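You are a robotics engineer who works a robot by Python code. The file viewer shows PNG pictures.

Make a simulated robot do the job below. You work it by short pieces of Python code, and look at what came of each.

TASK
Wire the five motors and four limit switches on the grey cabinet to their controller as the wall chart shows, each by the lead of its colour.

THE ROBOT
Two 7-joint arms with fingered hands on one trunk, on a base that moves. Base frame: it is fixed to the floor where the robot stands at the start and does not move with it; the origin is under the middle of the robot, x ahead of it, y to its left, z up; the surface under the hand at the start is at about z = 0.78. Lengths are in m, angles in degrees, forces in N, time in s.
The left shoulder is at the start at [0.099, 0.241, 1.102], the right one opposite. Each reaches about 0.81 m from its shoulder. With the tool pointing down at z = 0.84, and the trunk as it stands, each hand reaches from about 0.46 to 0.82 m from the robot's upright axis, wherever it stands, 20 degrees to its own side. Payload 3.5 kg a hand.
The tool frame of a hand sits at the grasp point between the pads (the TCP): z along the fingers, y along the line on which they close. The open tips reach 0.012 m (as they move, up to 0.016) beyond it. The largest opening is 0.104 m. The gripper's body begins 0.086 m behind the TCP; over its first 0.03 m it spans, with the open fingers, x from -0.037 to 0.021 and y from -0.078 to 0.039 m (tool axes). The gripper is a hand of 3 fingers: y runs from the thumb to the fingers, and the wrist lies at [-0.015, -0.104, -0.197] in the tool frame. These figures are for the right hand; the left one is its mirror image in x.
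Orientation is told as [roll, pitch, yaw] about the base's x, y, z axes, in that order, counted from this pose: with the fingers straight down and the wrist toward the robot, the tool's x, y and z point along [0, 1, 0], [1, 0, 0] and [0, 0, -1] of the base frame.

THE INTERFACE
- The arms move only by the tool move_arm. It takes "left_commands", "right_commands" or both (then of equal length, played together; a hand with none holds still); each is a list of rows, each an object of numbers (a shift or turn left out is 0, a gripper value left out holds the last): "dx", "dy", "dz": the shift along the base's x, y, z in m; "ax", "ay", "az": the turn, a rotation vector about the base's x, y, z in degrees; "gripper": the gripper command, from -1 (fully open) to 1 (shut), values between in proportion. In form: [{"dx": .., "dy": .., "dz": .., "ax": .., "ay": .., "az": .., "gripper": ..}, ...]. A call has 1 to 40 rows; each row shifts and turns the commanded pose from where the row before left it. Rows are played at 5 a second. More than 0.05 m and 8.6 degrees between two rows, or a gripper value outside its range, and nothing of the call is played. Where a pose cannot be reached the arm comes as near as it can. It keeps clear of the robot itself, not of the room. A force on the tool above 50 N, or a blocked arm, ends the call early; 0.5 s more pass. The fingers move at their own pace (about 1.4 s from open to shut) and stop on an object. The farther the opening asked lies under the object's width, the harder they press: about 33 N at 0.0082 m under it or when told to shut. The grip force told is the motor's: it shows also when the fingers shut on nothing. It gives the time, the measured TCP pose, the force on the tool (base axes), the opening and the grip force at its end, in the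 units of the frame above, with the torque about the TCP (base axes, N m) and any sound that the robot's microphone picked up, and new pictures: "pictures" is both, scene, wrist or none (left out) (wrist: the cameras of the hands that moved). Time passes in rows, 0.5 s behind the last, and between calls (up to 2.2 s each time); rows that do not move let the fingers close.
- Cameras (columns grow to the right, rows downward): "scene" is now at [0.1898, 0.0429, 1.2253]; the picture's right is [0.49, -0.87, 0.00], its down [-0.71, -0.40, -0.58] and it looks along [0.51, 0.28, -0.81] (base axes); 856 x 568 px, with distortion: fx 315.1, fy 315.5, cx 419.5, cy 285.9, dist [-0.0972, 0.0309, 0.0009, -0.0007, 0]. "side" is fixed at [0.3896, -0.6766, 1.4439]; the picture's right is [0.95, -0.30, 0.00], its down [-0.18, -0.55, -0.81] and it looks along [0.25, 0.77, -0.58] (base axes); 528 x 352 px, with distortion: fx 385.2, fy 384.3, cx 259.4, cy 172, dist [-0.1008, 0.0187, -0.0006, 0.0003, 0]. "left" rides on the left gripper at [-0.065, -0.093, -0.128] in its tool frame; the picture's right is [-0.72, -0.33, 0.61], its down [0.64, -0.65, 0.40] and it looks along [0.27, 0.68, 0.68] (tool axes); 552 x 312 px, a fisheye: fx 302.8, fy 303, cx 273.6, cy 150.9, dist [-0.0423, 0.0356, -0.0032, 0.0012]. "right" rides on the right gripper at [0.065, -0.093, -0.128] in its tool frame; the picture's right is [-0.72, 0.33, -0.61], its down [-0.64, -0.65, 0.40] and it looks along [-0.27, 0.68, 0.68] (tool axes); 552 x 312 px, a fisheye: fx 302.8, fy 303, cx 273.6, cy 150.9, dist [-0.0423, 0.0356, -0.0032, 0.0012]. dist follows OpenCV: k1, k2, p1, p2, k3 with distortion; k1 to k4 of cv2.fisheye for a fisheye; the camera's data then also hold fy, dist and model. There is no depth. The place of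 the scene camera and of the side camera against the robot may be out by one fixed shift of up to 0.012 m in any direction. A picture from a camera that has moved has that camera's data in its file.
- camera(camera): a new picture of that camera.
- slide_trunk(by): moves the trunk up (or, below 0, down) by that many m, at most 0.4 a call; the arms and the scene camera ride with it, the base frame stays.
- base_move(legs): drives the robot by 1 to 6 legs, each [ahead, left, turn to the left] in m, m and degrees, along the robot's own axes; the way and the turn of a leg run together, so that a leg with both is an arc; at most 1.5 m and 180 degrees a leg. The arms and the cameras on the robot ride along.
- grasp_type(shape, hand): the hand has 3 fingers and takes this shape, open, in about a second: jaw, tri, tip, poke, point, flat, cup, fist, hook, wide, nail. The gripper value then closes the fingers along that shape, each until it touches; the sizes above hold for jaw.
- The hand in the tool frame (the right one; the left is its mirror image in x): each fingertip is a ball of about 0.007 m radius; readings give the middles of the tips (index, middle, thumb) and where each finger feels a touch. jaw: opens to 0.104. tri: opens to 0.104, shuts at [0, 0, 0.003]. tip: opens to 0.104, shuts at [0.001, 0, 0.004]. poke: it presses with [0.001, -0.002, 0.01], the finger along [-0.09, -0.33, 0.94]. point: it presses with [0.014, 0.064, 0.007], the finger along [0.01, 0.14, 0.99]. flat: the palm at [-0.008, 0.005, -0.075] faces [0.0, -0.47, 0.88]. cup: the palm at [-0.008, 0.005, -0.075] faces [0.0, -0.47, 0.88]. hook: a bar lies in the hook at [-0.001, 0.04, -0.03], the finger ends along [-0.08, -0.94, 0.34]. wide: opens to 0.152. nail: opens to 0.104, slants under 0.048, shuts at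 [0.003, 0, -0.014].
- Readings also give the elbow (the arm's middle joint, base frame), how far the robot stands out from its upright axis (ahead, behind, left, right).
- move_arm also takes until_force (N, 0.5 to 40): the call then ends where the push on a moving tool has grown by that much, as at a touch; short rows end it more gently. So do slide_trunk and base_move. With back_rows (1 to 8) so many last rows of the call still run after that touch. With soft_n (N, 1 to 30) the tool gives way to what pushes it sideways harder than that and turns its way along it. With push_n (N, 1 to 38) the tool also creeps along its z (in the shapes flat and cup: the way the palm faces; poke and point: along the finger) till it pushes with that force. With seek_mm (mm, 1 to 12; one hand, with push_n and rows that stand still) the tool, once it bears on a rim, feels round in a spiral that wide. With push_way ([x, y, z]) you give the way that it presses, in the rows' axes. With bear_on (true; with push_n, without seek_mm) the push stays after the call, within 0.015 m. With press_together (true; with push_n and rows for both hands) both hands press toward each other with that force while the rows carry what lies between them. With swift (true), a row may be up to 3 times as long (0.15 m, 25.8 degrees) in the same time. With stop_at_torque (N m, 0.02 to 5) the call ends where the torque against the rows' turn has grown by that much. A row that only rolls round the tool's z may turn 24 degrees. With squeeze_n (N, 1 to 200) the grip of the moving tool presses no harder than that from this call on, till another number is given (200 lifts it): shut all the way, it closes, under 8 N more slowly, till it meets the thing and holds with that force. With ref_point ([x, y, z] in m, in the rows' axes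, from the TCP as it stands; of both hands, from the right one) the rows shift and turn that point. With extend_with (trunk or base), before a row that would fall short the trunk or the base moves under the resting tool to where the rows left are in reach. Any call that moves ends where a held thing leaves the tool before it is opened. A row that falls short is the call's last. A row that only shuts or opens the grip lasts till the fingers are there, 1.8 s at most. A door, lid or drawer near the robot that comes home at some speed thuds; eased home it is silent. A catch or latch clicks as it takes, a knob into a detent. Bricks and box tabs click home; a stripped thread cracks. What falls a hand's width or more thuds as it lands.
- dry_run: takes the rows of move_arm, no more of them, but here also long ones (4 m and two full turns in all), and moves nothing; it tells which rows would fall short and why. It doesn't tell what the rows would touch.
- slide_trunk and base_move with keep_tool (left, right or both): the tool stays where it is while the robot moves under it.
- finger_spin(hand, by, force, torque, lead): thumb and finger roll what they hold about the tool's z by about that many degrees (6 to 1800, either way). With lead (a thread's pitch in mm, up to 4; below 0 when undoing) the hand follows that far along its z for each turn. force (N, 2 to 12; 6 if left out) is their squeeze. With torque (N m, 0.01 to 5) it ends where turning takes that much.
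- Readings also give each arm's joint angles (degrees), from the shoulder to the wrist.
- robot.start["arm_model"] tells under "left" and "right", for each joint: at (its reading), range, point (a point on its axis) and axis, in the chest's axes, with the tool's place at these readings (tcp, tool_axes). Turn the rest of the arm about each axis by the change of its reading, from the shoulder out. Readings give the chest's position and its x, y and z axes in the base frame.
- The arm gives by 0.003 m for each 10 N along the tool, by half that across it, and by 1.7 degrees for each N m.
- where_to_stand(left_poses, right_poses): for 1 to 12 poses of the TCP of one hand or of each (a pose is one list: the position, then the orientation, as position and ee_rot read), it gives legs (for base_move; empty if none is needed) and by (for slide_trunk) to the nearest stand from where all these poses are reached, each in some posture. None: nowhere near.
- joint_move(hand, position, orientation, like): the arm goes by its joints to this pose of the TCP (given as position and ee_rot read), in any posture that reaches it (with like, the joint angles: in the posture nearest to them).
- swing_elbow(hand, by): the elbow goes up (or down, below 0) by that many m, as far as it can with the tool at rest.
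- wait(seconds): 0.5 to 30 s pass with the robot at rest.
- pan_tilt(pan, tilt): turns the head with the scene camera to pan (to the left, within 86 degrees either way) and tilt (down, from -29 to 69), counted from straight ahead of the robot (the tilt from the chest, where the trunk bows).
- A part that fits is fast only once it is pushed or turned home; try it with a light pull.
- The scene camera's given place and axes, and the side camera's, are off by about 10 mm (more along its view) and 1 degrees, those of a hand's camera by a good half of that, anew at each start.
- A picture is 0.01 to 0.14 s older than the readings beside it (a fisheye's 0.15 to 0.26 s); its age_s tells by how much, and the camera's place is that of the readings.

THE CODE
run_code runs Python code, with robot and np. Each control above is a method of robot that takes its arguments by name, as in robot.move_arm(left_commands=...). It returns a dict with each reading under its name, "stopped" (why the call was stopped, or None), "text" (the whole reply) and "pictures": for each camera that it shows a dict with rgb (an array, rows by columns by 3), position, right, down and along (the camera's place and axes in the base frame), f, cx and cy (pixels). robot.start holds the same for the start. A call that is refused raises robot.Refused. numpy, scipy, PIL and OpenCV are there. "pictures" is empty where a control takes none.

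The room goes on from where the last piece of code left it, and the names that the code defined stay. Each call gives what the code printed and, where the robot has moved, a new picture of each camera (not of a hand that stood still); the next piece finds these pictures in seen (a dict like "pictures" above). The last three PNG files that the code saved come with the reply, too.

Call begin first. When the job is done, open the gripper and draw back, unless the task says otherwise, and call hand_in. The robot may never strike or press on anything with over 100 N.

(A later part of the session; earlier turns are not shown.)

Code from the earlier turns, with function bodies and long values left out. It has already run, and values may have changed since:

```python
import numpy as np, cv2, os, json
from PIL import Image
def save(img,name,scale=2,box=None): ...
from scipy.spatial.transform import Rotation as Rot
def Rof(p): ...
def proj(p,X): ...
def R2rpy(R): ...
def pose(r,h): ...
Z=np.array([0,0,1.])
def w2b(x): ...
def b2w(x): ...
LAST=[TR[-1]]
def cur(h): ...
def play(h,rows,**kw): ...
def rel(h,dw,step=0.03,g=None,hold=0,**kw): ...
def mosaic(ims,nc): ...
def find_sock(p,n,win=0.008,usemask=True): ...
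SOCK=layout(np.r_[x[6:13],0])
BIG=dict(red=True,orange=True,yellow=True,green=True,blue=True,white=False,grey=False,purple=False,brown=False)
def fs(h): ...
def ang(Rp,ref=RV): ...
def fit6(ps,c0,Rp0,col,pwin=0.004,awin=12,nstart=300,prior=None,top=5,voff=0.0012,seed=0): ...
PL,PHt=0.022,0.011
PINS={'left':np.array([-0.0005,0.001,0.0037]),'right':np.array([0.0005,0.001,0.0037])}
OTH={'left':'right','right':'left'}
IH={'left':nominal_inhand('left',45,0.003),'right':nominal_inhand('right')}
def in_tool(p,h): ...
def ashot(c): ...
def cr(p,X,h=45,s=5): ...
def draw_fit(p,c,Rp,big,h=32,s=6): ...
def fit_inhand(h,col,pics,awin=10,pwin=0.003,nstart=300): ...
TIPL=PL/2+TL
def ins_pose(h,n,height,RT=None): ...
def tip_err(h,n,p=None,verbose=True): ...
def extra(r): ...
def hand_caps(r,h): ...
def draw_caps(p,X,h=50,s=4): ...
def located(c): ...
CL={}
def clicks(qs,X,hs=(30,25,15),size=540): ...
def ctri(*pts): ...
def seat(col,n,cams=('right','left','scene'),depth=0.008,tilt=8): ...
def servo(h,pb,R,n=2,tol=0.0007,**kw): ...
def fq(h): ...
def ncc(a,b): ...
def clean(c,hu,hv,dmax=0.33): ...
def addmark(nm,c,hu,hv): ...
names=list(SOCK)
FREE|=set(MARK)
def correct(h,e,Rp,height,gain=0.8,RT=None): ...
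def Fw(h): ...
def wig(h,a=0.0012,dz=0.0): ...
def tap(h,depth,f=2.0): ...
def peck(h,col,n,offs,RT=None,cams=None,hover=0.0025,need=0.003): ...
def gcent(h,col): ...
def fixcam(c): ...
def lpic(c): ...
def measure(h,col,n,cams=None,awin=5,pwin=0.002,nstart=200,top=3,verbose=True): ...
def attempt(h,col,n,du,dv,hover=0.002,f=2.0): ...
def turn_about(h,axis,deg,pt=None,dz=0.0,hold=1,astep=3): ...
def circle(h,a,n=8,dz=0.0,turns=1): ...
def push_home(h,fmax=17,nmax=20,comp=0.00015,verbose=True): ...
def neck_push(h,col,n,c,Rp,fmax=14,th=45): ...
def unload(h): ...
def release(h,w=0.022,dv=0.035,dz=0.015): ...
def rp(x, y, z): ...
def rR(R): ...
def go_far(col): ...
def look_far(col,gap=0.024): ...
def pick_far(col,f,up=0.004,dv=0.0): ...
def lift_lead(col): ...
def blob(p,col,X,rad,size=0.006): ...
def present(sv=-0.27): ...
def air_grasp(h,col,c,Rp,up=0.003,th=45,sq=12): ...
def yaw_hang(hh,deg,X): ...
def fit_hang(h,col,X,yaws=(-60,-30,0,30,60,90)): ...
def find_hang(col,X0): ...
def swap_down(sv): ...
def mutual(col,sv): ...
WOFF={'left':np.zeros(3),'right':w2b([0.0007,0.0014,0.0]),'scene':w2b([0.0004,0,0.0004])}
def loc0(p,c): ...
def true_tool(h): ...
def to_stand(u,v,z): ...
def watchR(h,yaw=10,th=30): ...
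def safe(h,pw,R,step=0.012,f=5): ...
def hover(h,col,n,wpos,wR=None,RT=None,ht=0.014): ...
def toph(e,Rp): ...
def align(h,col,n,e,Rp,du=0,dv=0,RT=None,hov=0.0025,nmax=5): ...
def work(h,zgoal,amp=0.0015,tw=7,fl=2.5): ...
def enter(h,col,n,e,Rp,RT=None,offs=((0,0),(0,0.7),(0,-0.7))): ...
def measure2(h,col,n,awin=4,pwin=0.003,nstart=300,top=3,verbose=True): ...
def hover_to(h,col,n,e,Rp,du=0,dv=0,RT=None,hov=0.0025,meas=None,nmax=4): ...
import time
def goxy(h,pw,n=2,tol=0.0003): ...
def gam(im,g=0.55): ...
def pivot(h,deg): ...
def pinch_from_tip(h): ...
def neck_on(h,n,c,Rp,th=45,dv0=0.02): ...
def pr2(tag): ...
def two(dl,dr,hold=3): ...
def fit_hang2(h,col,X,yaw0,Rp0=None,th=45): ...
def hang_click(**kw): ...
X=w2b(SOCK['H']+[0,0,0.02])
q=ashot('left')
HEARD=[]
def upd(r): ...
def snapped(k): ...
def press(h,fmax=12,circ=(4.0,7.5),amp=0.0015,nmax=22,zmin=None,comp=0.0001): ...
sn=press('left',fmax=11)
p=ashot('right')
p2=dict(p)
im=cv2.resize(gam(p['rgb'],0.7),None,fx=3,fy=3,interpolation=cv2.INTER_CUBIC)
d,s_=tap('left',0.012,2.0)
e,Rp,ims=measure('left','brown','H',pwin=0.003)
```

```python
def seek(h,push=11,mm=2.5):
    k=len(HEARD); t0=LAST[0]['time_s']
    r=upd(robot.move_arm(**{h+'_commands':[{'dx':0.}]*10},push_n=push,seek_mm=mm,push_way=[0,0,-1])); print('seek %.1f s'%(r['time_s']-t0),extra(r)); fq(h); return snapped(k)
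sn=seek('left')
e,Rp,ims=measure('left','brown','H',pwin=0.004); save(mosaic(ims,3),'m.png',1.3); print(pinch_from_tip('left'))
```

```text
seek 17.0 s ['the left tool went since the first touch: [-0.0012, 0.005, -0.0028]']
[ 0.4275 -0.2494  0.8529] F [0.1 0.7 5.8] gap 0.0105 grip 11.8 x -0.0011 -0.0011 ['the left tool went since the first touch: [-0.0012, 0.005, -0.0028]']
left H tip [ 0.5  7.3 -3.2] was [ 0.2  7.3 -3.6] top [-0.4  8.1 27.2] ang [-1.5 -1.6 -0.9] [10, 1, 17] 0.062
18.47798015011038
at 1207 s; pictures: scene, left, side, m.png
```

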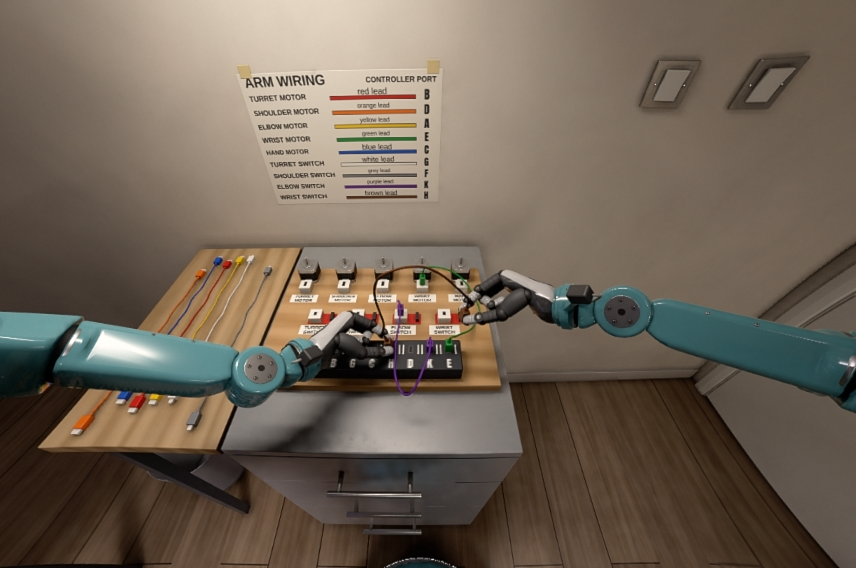

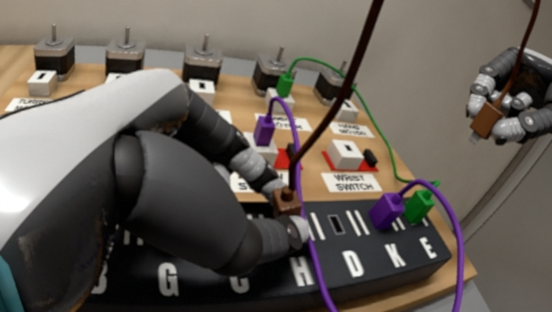

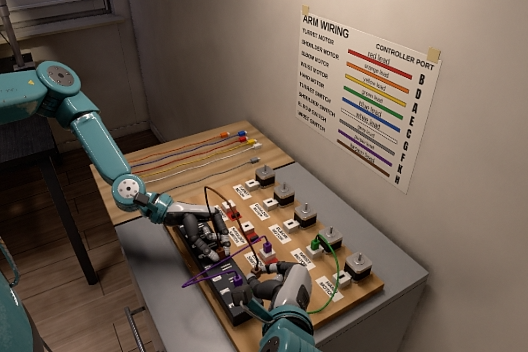

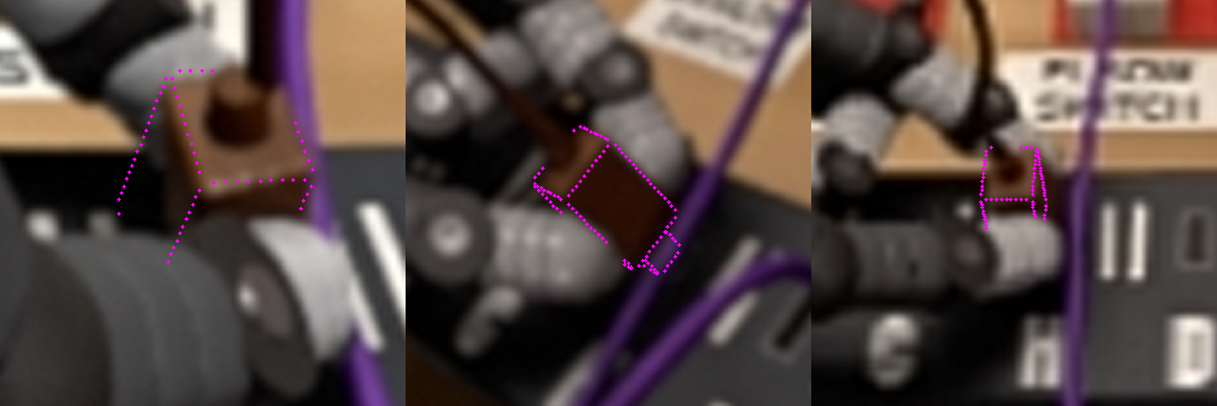

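```python
def measure3(h,col,n,pivs=(-16,-8,0,8,16),cams=None,nstart=60,pwin=0.002,own=True,verbose=True):
    qs=[]; ks=[]
    for c in (OTH[h],h,'scene'):
        p,q,k=lpic(c); D=Rof(q)@Rof(p).T
        if c==h:
            tp,tR=pose(p['rd'],h); tp=q['position']+D@(tp-p['position']); tR=D@tR
            caps=[(q['position']+D@(a-p['position']),q['position']+D@(b-p['position']),r_) for a,b,r_ in hand_caps(p['rd'],h)]+hand_caps(p['rd'],OTH[h])
        qs.append(q); ks.append(k)
    for q in qs: q['caps']=caps
    if cams: qs=[q for q,c in zip(qs,(OTH[h],h,'scene')) if c in cams]
    c0=tp+tR@IH[h][0]; Rp0=tR@IH[h][1]; pin=tp+tR@PINS[h]; ax=tR[:,1]; loc=Rp0.T@(pin-c0)
    def pr(cc,RR):
        rv=np.degrees(Rot.from_matrix(RR@Rp0.T).as_rotvec()); a=rv@ax
        return np.sum(((cc+RR@loc-pin)/0.0025)**2)+(a/14)**2+np.sum(((rv-a*ax)/4)**2)
    out=[]
    for a in pivs:
        D=Rot.from_rotvec(ax*np.radians(a)).as_matrix(); o=fit6(qs,pin+D@(c0-pin),D@Rp0,col,pwin=pwin,awin=4,nstart=nstart,top=1,voff=0.0005,prior=pr,seed=int(a)+50); out.append((o[3][0][0],a,o))
    out.sort(key=lambda a:-a[0]); c,Rp,cs,res=out[0][2]
    e=b2w(c+Rp[:,0]*TIPL)-SOCK[n]
    IH[h]=(tR.T@(c-tp),tR.T@Rp); CL['qs']=qs
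    if verbose: print(h,n,'tip',(e*1000).round(1),'top',((b2w(c-Rp[:,0]*PL/2)-SOCK[n])*1000).round(1),'ang',ang(Rp),'pinch %.1f'%pinch_from_tip(h),ks,[(o[0],float(ang(o[2][1])[0])) for o in out[:4]])
    return e,Rp,[draw_fit(p,c_,Rp,BIG[col],39,4) for p,c_ in zip(qs,cs)]
t0=time.time(); e,Rp,ims=measure3('left','brown','H',pivs=(-28,-20,-12,-4)); save(mosaic(ims,3),'m.png',1.3); print(time.time()-t0)
```

```text
left H tip [ 1.4  0.2 -0.5] top [-1.1  9.6 28.3] ang [-18.1  -4.8  -0.2] pinch 16.6 [1, 10, 17] [(0.086, -18.1), (0.085, -16.9), (0.068, -1.4), (0.067, -2.3)]
13.994420051574707
at 1207 s; pictures: m.png
```

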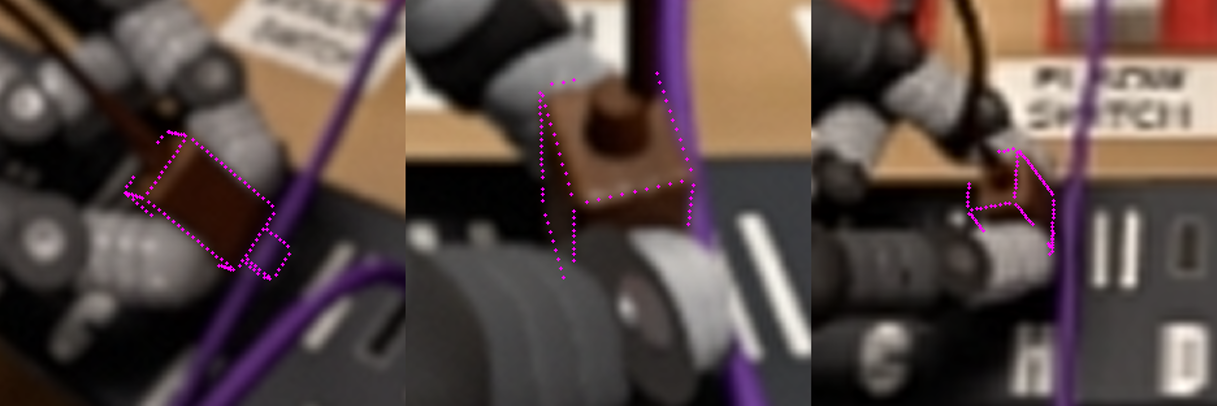

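```python
rel('left',(0,0,0.001),hold=2); fq('left')
for i in range(4):
    rel('left',(0.0002,-0.0017,0),step=0.001,hold=3); fq('left')
e,Rp,ims=measure3('left','brown','H',pivs=(0,8,16,24)); save(mosaic(ims,3),'m.png',1.3)
```

```text
[ 0.4276 -0.2493  0.8534] F [-1.7  0.7  2.6] gap 0.0107 grip 11.6 x -0.0011 -0.0002 
[ 0.4277 -0.2507  0.8541] F [-2.5  1.8  2.4] gap 0.0106 grip 11.8 x -0.0011 -0.0009 
[ 0.4296 -0.2511  0.853 ] F [-3.   3.1  3.5] gap 0.0106 grip 12.1 x -0.0011 -0.0009 
[ 0.4294 -0.2541  0.8538] F [-3.4  3.5  3.5] gap 0.0106 grip 12.0 x -0.0011 -0.0009 
[ 0.4292 -0.2548  0.8526] F [-3.1  3.1  3.3] gap 0.0106 grip 11.5 x -0.0011 -0.0009 
left H tip [ 1.9  1.3 -1.9] top [ 0.7 -1.7 28.5] ang [ 5.6 -2.1 -0.6] pinch 16.7 [1, 9, 17] [(0.087, 5.6), (0.07, 9.2), (0.065, 5.8), (-0.06, -18.6)]
at 1212 s; pictures: scene, left, side, m.png
```

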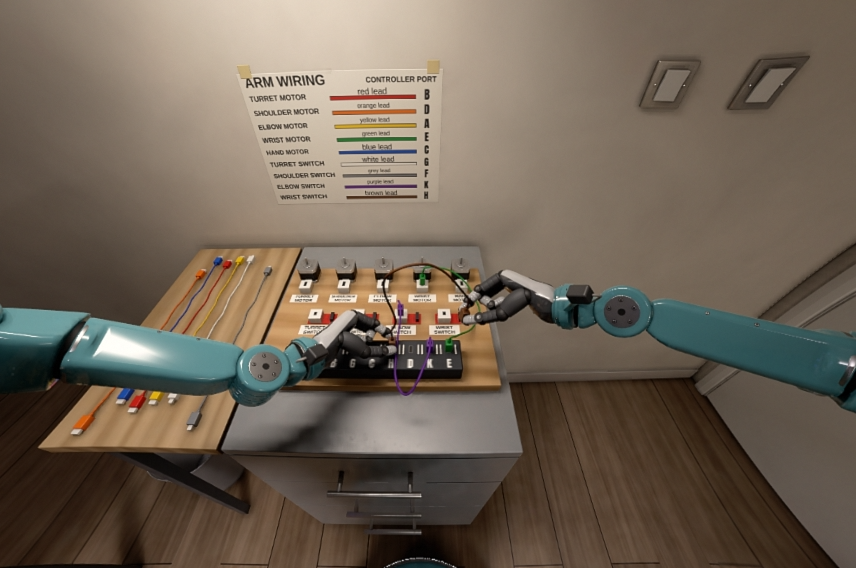

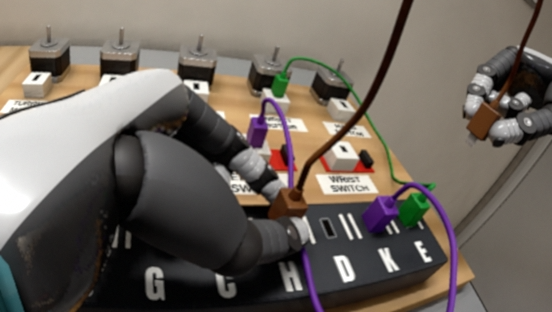

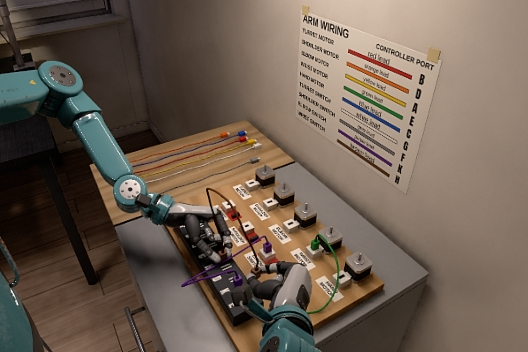

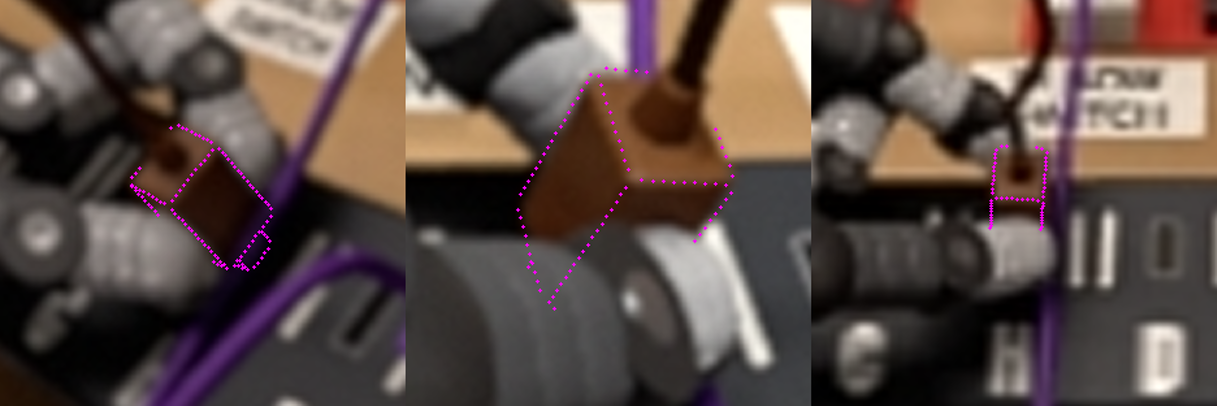

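```python
def lg(h,tag):
    print(tag,(b2w(cur(h)[0])*1e3).round(1),'F',Fw(h).round(1),'Tz %.2f'%b2w(LAST[0][h+'_torque'])[2])
h='left'
rel(h,(-0.0012,0.002,0),step=0.001,hold=4); lg(h,'null')
rel(h,(-0.0008,0.001,0),step=0.001,hold=4); lg(h,'null')
for d in (-0.0015,0.003,-0.0015):
    rel(h,(d,0,0),step=0.001,hold=4); lg(h,'u %.1f'%(d*1e3))
tot=0
for a_ in (-4,-4,12,4,-8):
    turn_about(h,Z,a_,hold=4); tot+=a_; lg(h,'tw %d'%tot)
e,Rp,ims=measure3('left','brown','H',pivs=(-8,0,8)); save(mosaic(ims,3),'m.png',1.3)
```

```text
null [ 428.3 -253.5  853.2] F [-1.4  1.7  3.1] Tz 0.00
null [ 428.1 -251.9  853.2] F [-1.4  1.5  0.8] Tz -0.02
u -1.5 [ 426.9 -253.   853.5] F [1.  1.9 2.3] Tz 0.01
u 3.0 [ 429.3 -253.5  853.1] F [-2.1  1.8  2.8] Tz -0.02
u -1.5 [ 428.4 -252.2  853.4] F [-0.5  0.9  2.5] Tz 0.00
tw -4 [ 428.4 -252.4  853.4] F [0.2 0.9 3. ] Tz 0.04
tw -8 [ 428.4 -252.7  853.3] F [0.4 1.3 2.5] Tz 0.00
tw 4 [ 426.9 -253.8  853.2] F [-0.5  1.8  2.5] Tz -0.01
tw 8 [ 427.2 -253.7  852.1] F [-1.   1.5  2.5] Tz -0.05
tw 0 [ 427.6 -253.8  852.2] F [-0.1  0.7  1.4] Tz 0.02
left H tip [ 1.   1.1 -2.4] top [-1.1  0.7 28. ] ang [ 0.7 -4.  -1.1] pinch 16.3 [1, 9, 17] [(0.038, 0.7), (0.037, 1.0), (0.016, 10.7)]
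at 1227 s; pictures: scene, side, m.png
```

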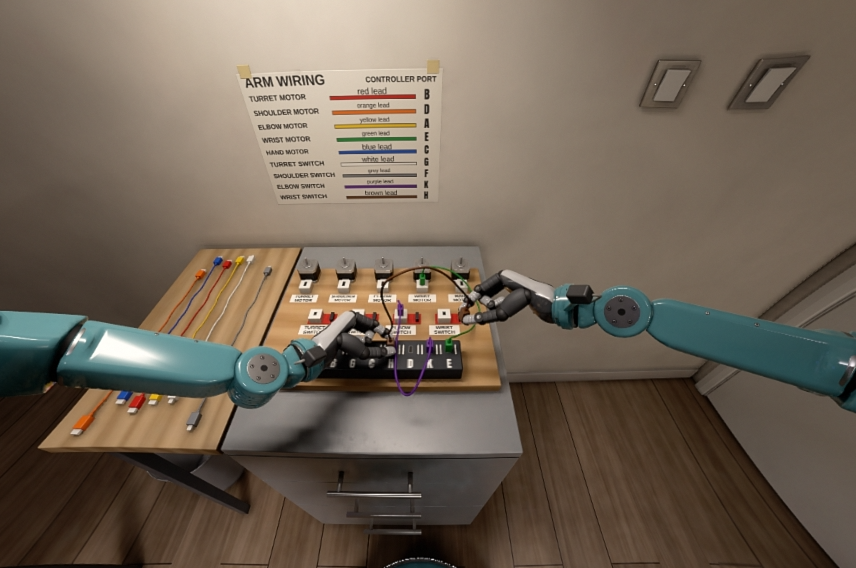

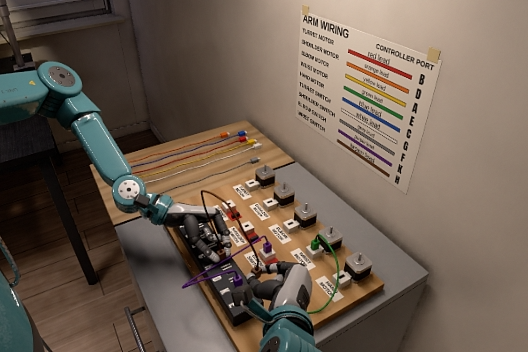

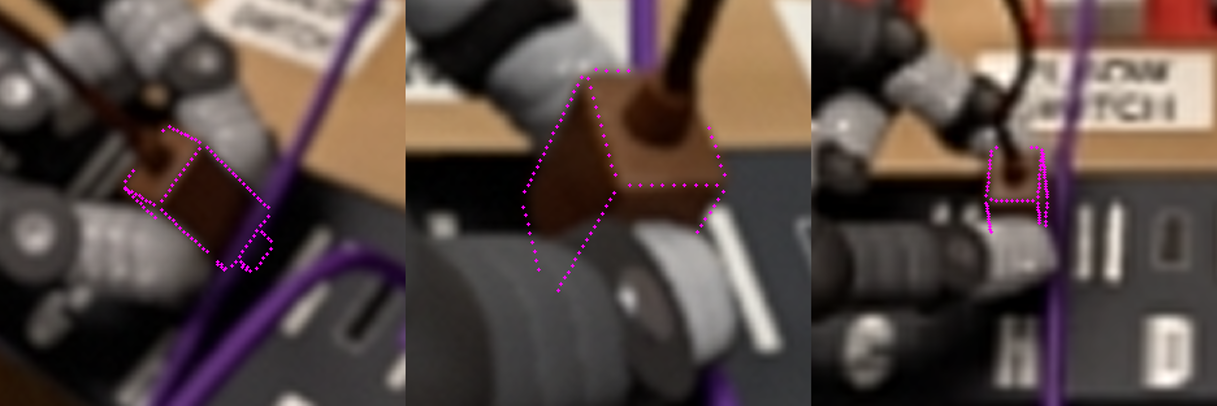

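```python
play('left',[{'gripper':1.0},{'dx':0.}],squeeze_n=16); lg('left','sq')
k=len(HEARD)
for i in range(10):
    F=Fw(h); lat=np.clip(np.sign(F[:2])*np.maximum(np.abs(F[:2])-1.0,0)*0.0002,-0.0004,0.0004)
    rel(h,(lat[0],lat[1],-0.001),hold=3); lg(h,i)
    if snapped(k) or Fw(h)[2]>9.5: break
e,Rp,ims=measure3('left','brown','H',pivs=(-8,0,8)); save(mosaic(ims,3),'m.png',1.3)
```

```text
sq [ 427.5 -254.4  853.6] F [-0.5  1.1  1.2] Tz -0.02
0 [ 429.5 -253.3  853.8] F [2.  1.2 1.2] Tz -0.01
1 [ 427.9 -255.7  853.9] F [0.6 0.6 5.2] Tz 0.03
2 [ 428.1 -255.5  853.5] F [ 1.1 -0.2  9.4] Tz 0.01
3 [ 428.  -255.4  853.4] F [1.2 0.1 8.6] Tz -0.03
4 [ 429.1 -254.1  853.3] F [ 0.3 -0.3 11.2] Tz -0.02
left H tip [4.5 3.7 0.6] top [ 0.2 -1.9 30.3] ang [10.9 -7.8 -4. ] pinch 14.9 [1, 9, 17] [(-0.002, 10.9), (-0.004, 10.3), (-0.021, 3.4)]
at 1232 s; pictures: scene, side, m.png
```

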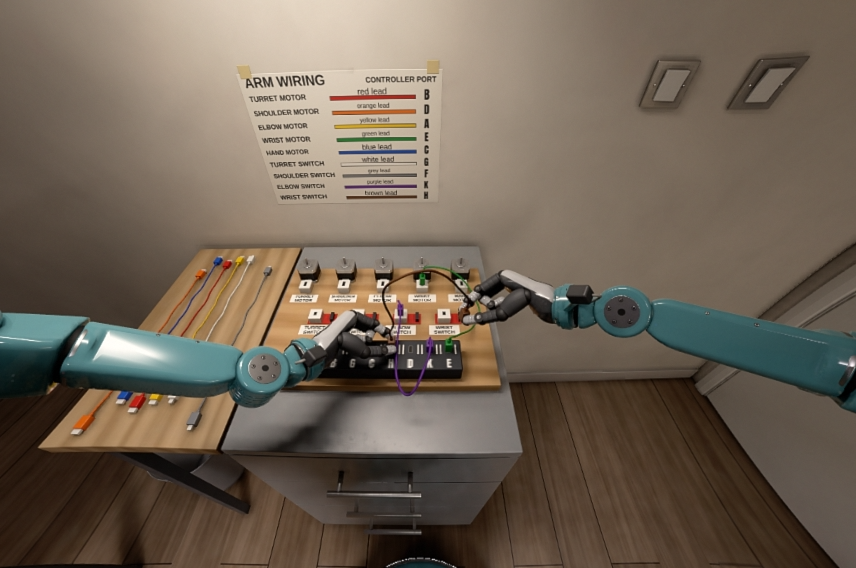

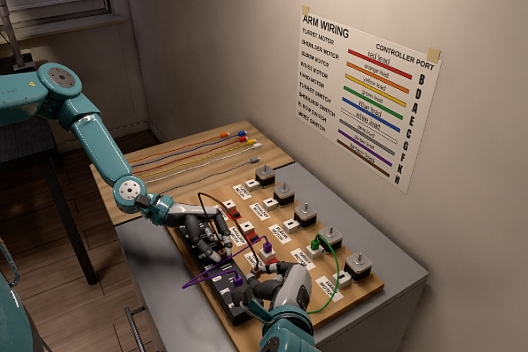

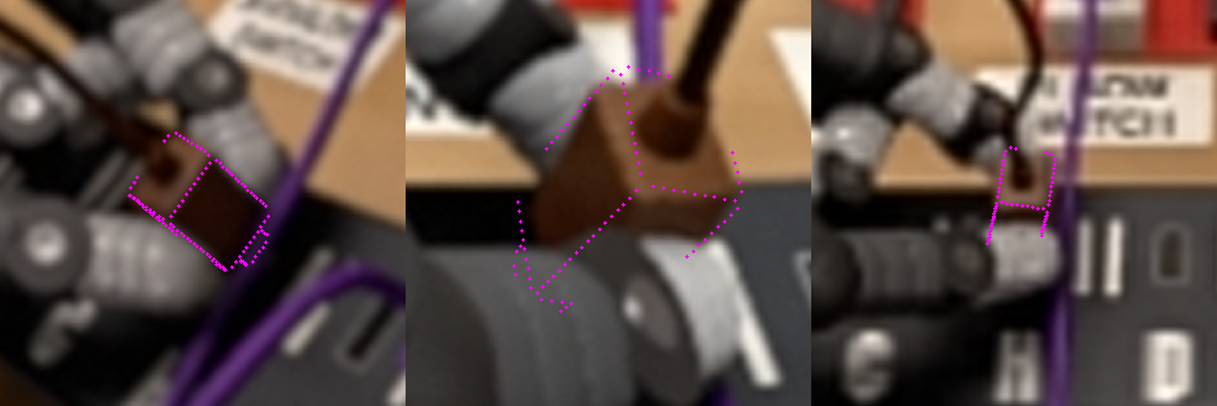

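```python
play('left',[{'gripper':1.0},{'dx':0.}],squeeze_n=12)
for i in range(10):
    if Fw(h)[2]<1.2: break
    rel(h,(0,0,0.001),hold=3); lg(h,'up')
for d in ((-0.0025,0),(0.005,0),(-0.0025,0),(0,0.003),(0,-0.006),(0,0.003)):
    rel(h,(d[0],d[1],0),step=0.00125,hold=4); lg(h,d)
p=ashot('right'); q=ashot('left'); X=w2b(SOCK['H']+[0,0,0.012]); save(mosaic([gam(cr(p,X,30,10),0.5),gam(cr(q,X,40,7.5),0.5)],2),'m.png',1)
```

```text
up [ 428.9 -254.1  853.3] F [ 0.3  0.5 10.4] Tz -0.02
up [ 428.7 -253.8  853.6] F [ 0.7 -0.3  8.5] Tz 0.02
up [ 429.8 -253.8  853.4] F [1.3 0.2 6.7] Tz 0.01
up [ 430.1 -254.   853.7] F [0.7 0.5 5.2] Tz 0.00
up [ 430.2 -254.1  853.8] F [0.2 0.6 4.4] Tz 0.04
up [ 427.9 -256.6  853.2] F [1.  0.4 2.4] Tz 0.00
up [ 427.9 -253.4  854.7] F [ 0.7 -0.  -0.1] Tz -0.03
(-0.0025, 0) [ 426.3 -254.8  854.9] F [1.8 0.1 0.4] Tz -0.05
(0.005, 0) [ 430.9 -253.7  854.6] F [-0.9  0.3  0.3] Tz 0.00
(-0.0025, 0) [ 428.7 -253.1  854.4] F [0.9 0.  2. ] Tz -0.04
(0, 0.003) [ 428.6 -252.6  854.6] F [ 0.7 -1.1  0.6] Tz -0.02
(0, -0.006) [ 429.4 -257.6  854. ] F [-0.   1.6  0.3] Tz 0.01
(0, 0.003) [ 428.  -254.   854.7] F [-0.1  0.4  0.6] Tz -0.01
Traceback (most recent call last):
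  File "code148", line 7, in <module>
    p=ashot('right'); q=ashot('left'); X=w2b(SOCK['H']+[0,0,0.012]); save(mosaic([gam(cr(p,X,30,10),0.5),gam(cr(q,X,40,7.5),0.5)],2),'m.png',1)
                                                                                                             ~~^^^^^^^^^^^^
  File "code38", line 2, in cr
    def cr(p,X,h=45,s=5): return crop(p,proj(p,X)[0],h,s)[0]
                                 ~~~~^^^^^^^^^^^^^^^^^^^^
  File "code17", line 4, in crop
    im=cv2.warpAffine(p['rgb'],M,(2*h*s,2*h*s),flags=cv2.INTER_CUBIC)
cv2.error: OpenCV(4.12.0) :-1: error: (-5:Bad argument) in function 'warpAffine'
> Overload resolution failed:
>  - Can't parse 'dsize'. Sequence item with index 0 has a wrong type
>  - Can't parse 'dsize'. Sequence item with index 0 has a wrong type
at 1249 s; pictures: scene, side
```

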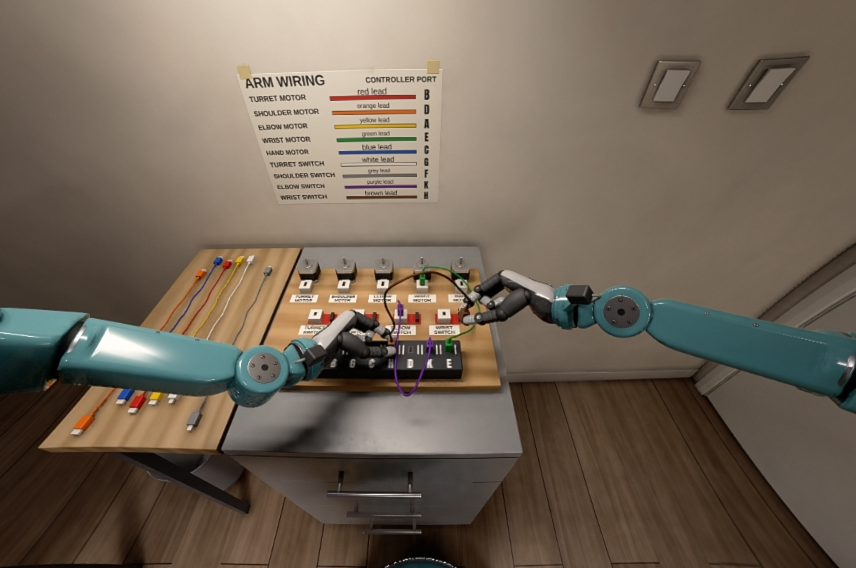

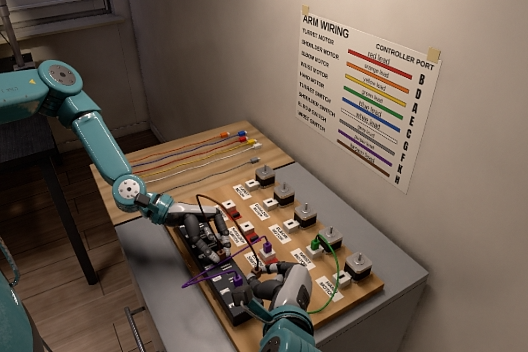

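```python
pw,R=ins_pose('right','ws',0.012); print(pw,R2rpy(R))
print(safe('right',pw+[0,-0.005,0.06],R)); upd(robot.wait(seconds=0.6)); fixcam('left'); print(safe('right',pw,R)); rel('right',(0,0,0),hold=2)
e,Rp,ims=measure3('right','brown','ws',pivs=(-6,0,6),pwin=0.003,nstart=150); save(mosaic(ims,3),'m.png',1.3); fq('left')
```

```text
[ 0.5271 -0.3632  0.857 ] [54.2922  1.8892  8.472 ]
True
fix left 9 [-0.1  1.6  0.6]
True
right ws tip [ 0.6  0.9 14.9] top [ 1.1  0.  45.4] ang [ 1.6  0.9 -0.3] pinch 18.1 [-1, 9, 15] [(0.066, 1.6), (0.063, 2.5), (0.061, 2.4)]
[ 0.4282 -0.2539  0.8547] F [0.6 0.9 0.2] gap 0.0065 grip 12.0 x -0.0018 -0.0001
at 1258 s; pictures: scene, right, side, m.png
```

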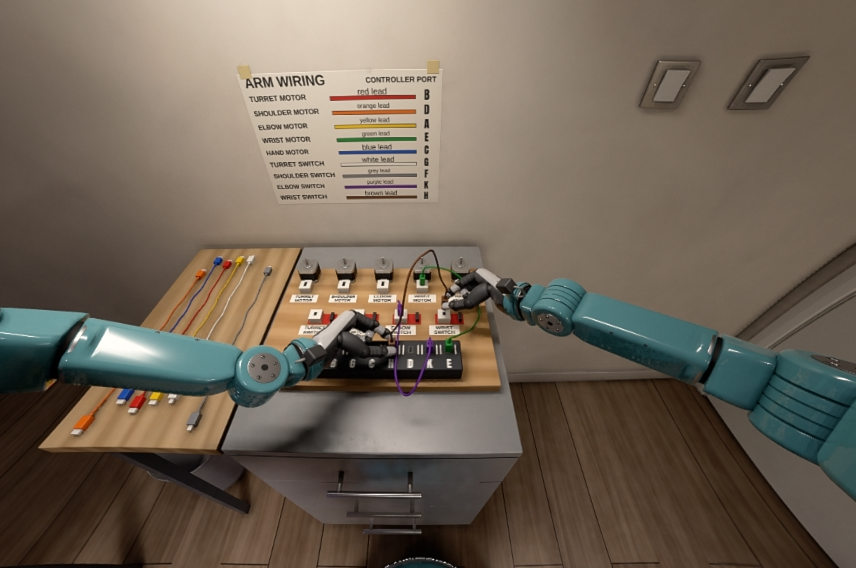

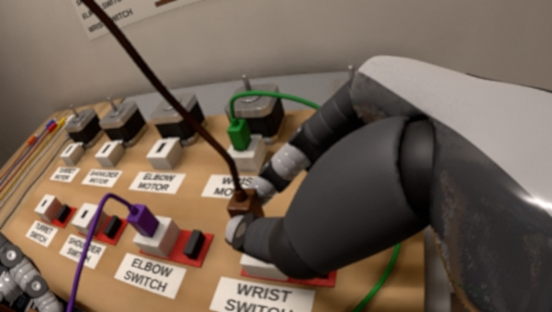

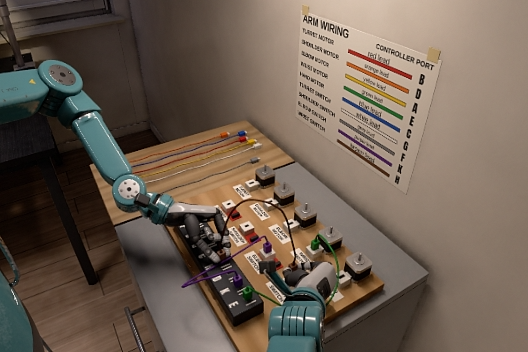

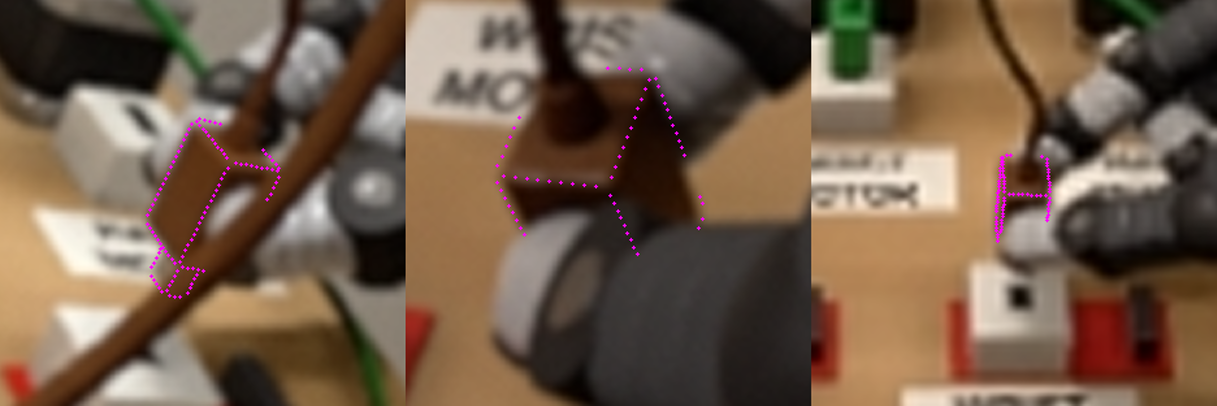

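```python
fs('left'); fs('right')
q=ashot('left'); tp,tR=cur('left'); s=ashot('scene'); p=ashot('right')
save(mosaic([gam(cr(q,tp,40,7),0.55),gam(cr(s,tp,20,14),0.55),gam(cr(q,w2b(SOCK['ws']+[0,0,0.02]),40,7),0.8)],3),'m.png',1)
```

```text
left p [ 0.4282 -0.2539  0.8547] F [0.6 0.9 0.2] gap 0.0065 grip 12.0 tips [-0.0018, 0.0078, 0.0043] [-0.0001, -0.0154, 0.0039] touch [[-0.0005, 0.0039, 0.0037], None, [-0.0005, -0.0111, 0.0032]]
right p [ 0.5267 -0.3625  0.8568] F [-0.2  0.2 -0.6] gap 0.008 grip 11.8 tips [0.0012, 0.0107, 0.0047] [0.0007, -0.0128, 0.0036] touch [[0.001, 0.007, 0.0037], None, [0.0009, -0.008, 0.0031]]
at 1258 s; pictures: m.png
```

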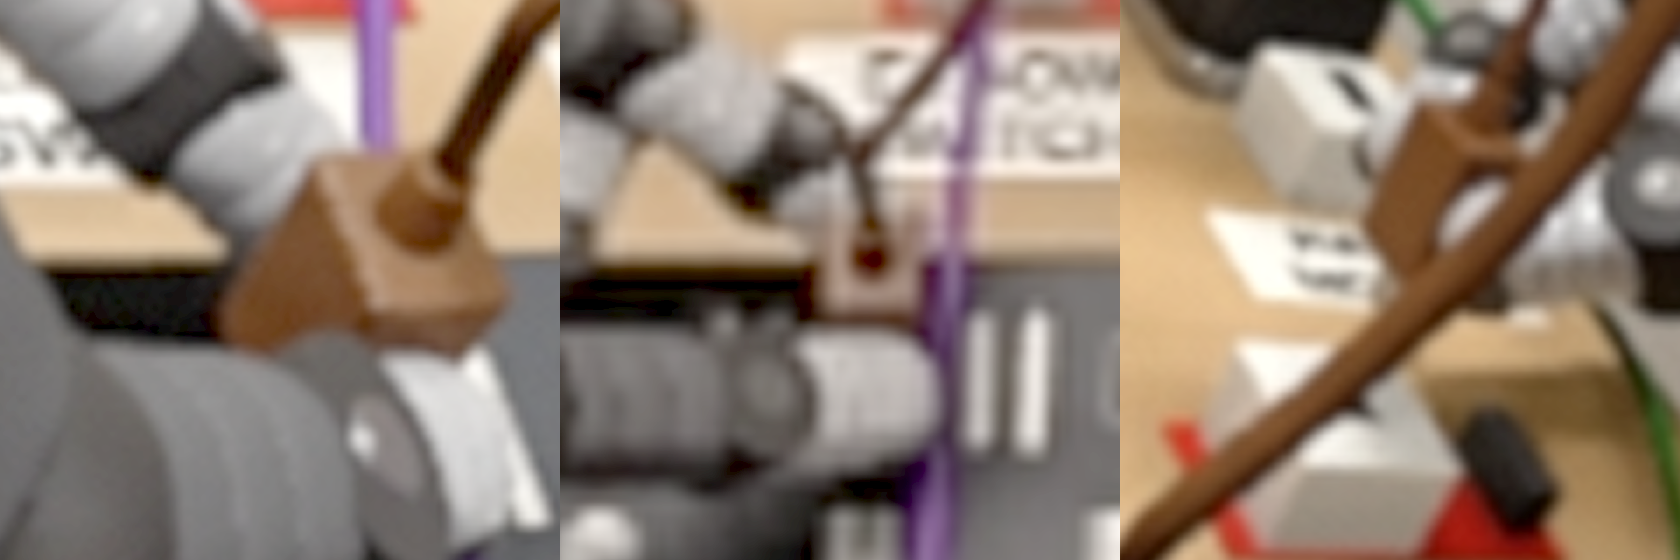

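```python
rel('left',(0,0,0.008),step=0.003); r=rel('left',(0,0.015,0.06),step=0.01,until_force=3); print(extra(r))
print(safe('left',np.array((0.515,-0.245,0.93)),watchR('left',yaw=10,th=25))); upd(robot.wait(seconds=0.6)); fixcam('left')
e,Rp,ims=measure3('right','brown','ws',pivs=(-6,0,6),pwin=0.003,nstart=150); save(mosaic(ims,3),'m.png',1.3); fq('left')
```

```text
[]
True
fix left 3 [ 1.2  1.8 -0.6]
right ws tip [-1.   1.1 14.6] top [ 1.   0.3 45. ] ang [1.5 3.6 0.4] pinch 18.7 [-1, 10, 34] [(0.177, 1.5), (0.172, 2.0), (0.165, 2.8)]
[ 0.5144 -0.2443  0.9299] F [-0.1  0.   0.2] gap 0.0067 grip 12.0 x -0.0018 -0.0004
at 1267 s; pictures: scene, left, side, m.png
```

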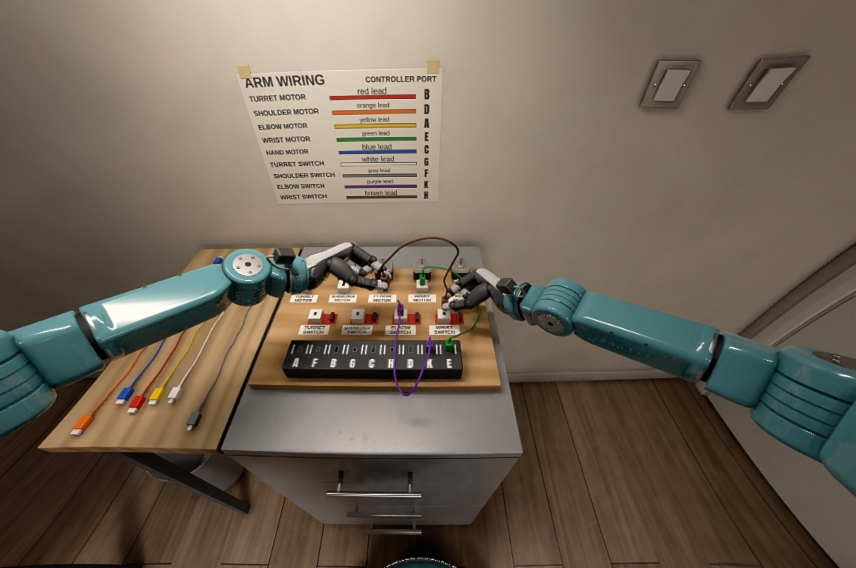

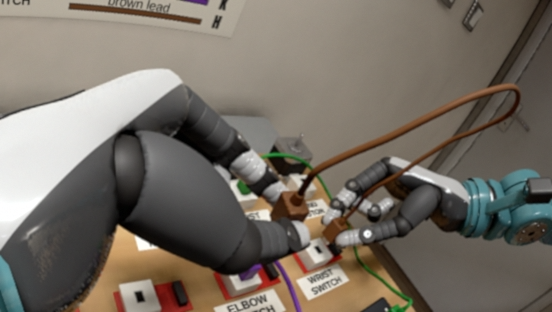

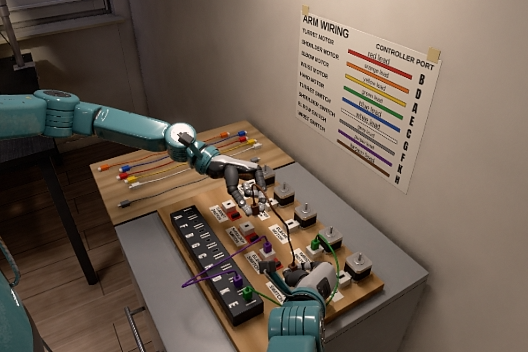

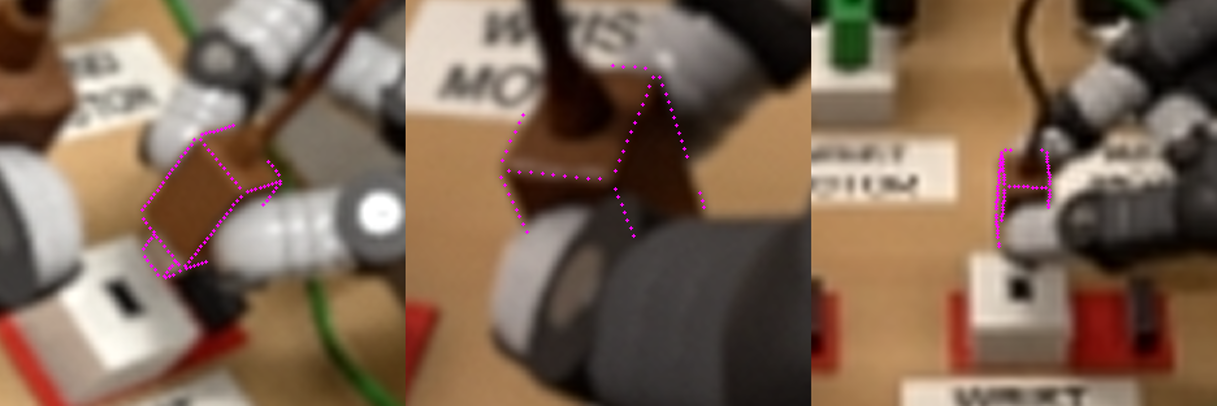

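```python
m3=lambda h,col,n: measure3(h,col,n,pivs=(-4,4),nstart=80)
def view(h,n,extra_=None,name='m.png',ims=None):
    o=OTH[h]; p=ashot(o); a=gam(cr(p,w2b(SOCK[n]+[0,0,0.010]),26,12),0.7)
    if ims is not None: a=np.hstack([a,np.vstack([np.hstack([ims[0],ims[1]]),np.hstack([ims[2] if len(ims)>2 else ims[0],np.zeros_like(ims[0])])])])
    save(a,name,1)
h='right'
e,Rp=hover_to(h,'brown','ws',e,Rp,0,0,meas=m3,nmax=3); z0=cur(h)[0][2]; zt=e[2]
d,s_=tap(h,0.012,2.5); print(d,zt); lg(h,'tap')
e,Rp,ims=m3(h,'brown','ws'); view(h,'ws',ims=ims)
```

```text
right ws tip [-1.9 -1.   3.6] top [-1.3 -0.6 34.1] ang [-0.8  1.2  1.9] pinch 21.4 [-1, 9, 33] [(0.278, -0.8), (0.256, 1.8)]
right ws tip [0.7 1.3 2.8] top [-0.1  0.  33.3] ang [ 2.3 -1.6  0.5] pinch 18.1 [-1, 7, 34] [(0.143, 2.3), (0.137, 2.2)]
right ws tip [-0.   0.3  3. ] top [-1.4 -0.8 33.4] ang [ 2.1 -2.5  1. ] pinch 17.7 [-1, 7, 33] [(0.191, 2.1), (0.175, 2.4)]
0.0039000000000000146 0.0029908981453306005
tap [ 526.2 -365.2  840.1] F [0.5 0.6 0.2] Tz 0.01
right ws tip [-0.  -0.1 -1.1] top [-0.8 -1.9 29.4] ang [ 3.4 -1.4 -0.4] pinch 19.3 [-1, 7, 33] [(0.228, 3.4), (0.227, 3.6)]
at 1272 s; pictures: scene, right, side, m.png
```

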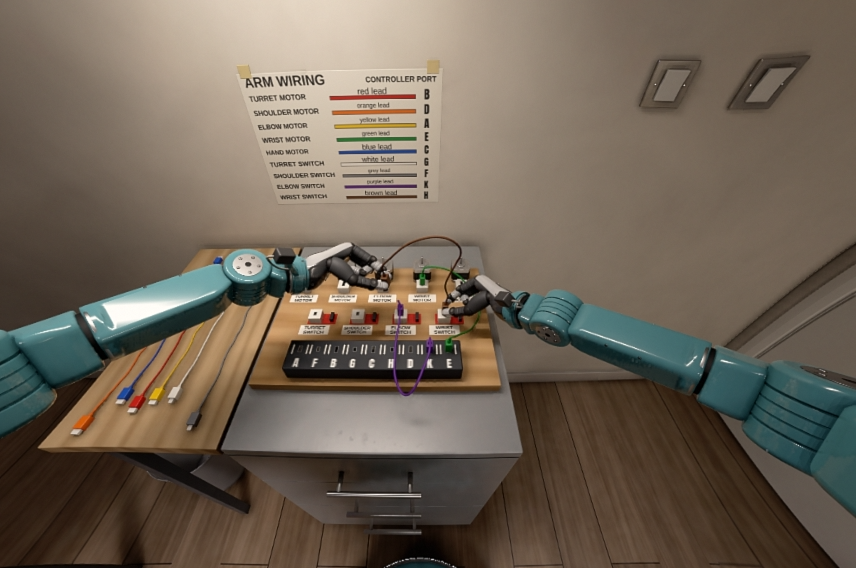

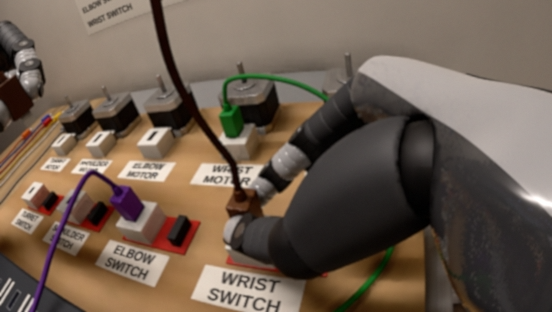

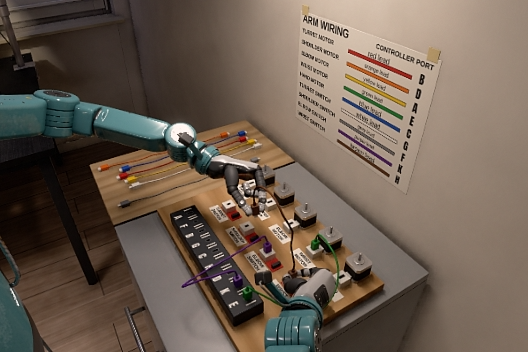

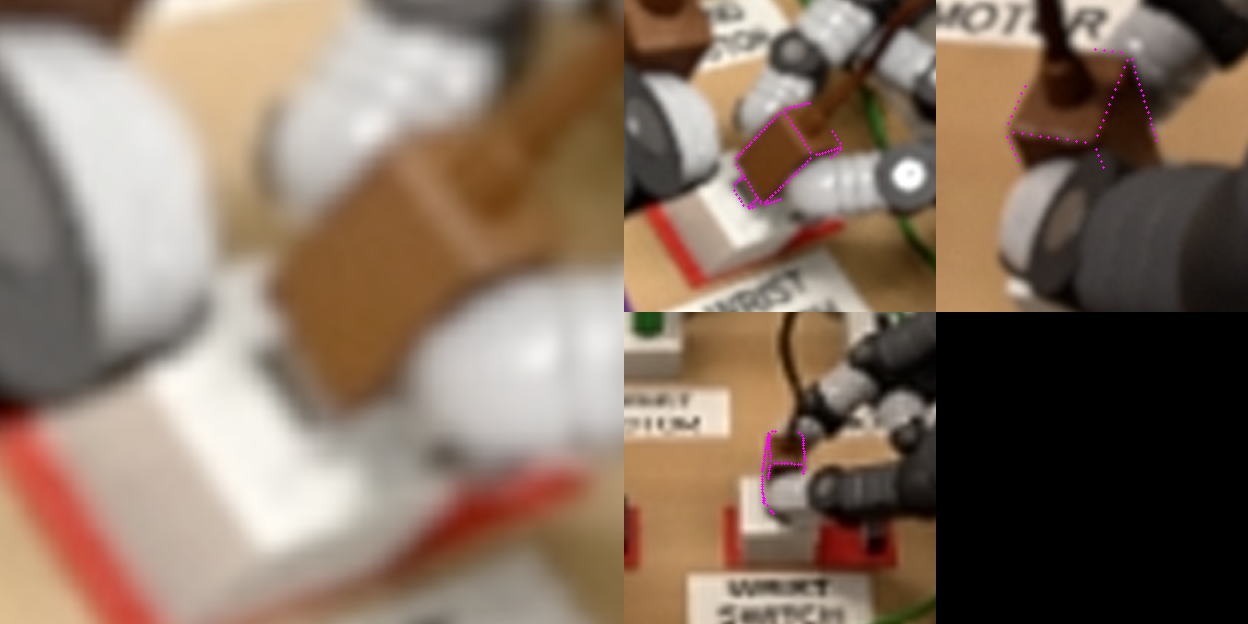

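```python
for i in range(6):
    rel(h,(0.0001,0.0004 if i<2 else 0,-0.001),hold=3); lg(h,i)
    if Fw(h)[2]>3: break
e,Rp,ims=m3(h,'brown','ws'); view(h,'ws',ims=ims)
```

```text
0 [ 526.2 -365.7  840.1] F [ 0.3 -0.6  1.1] Tz 0.01
1 [ 526.2 -365.8  839.9] F [ 0.3 -0.2  2.1] Tz 0.03
2 [ 526.1 -363.7  838.4] F [ 0.6 -0.7  4.2] Tz -0.01
right ws tip [ 0.2  0.3 -1.7] top [-0.2 -0.4 28.8] ang [ 1.3 -0.8 -1.3] pinch 17.5 [-1, 7, 33] [(0.16, 1.3), (0.156, 1.4)]
at 1275 s; pictures: scene, side, m.png
```

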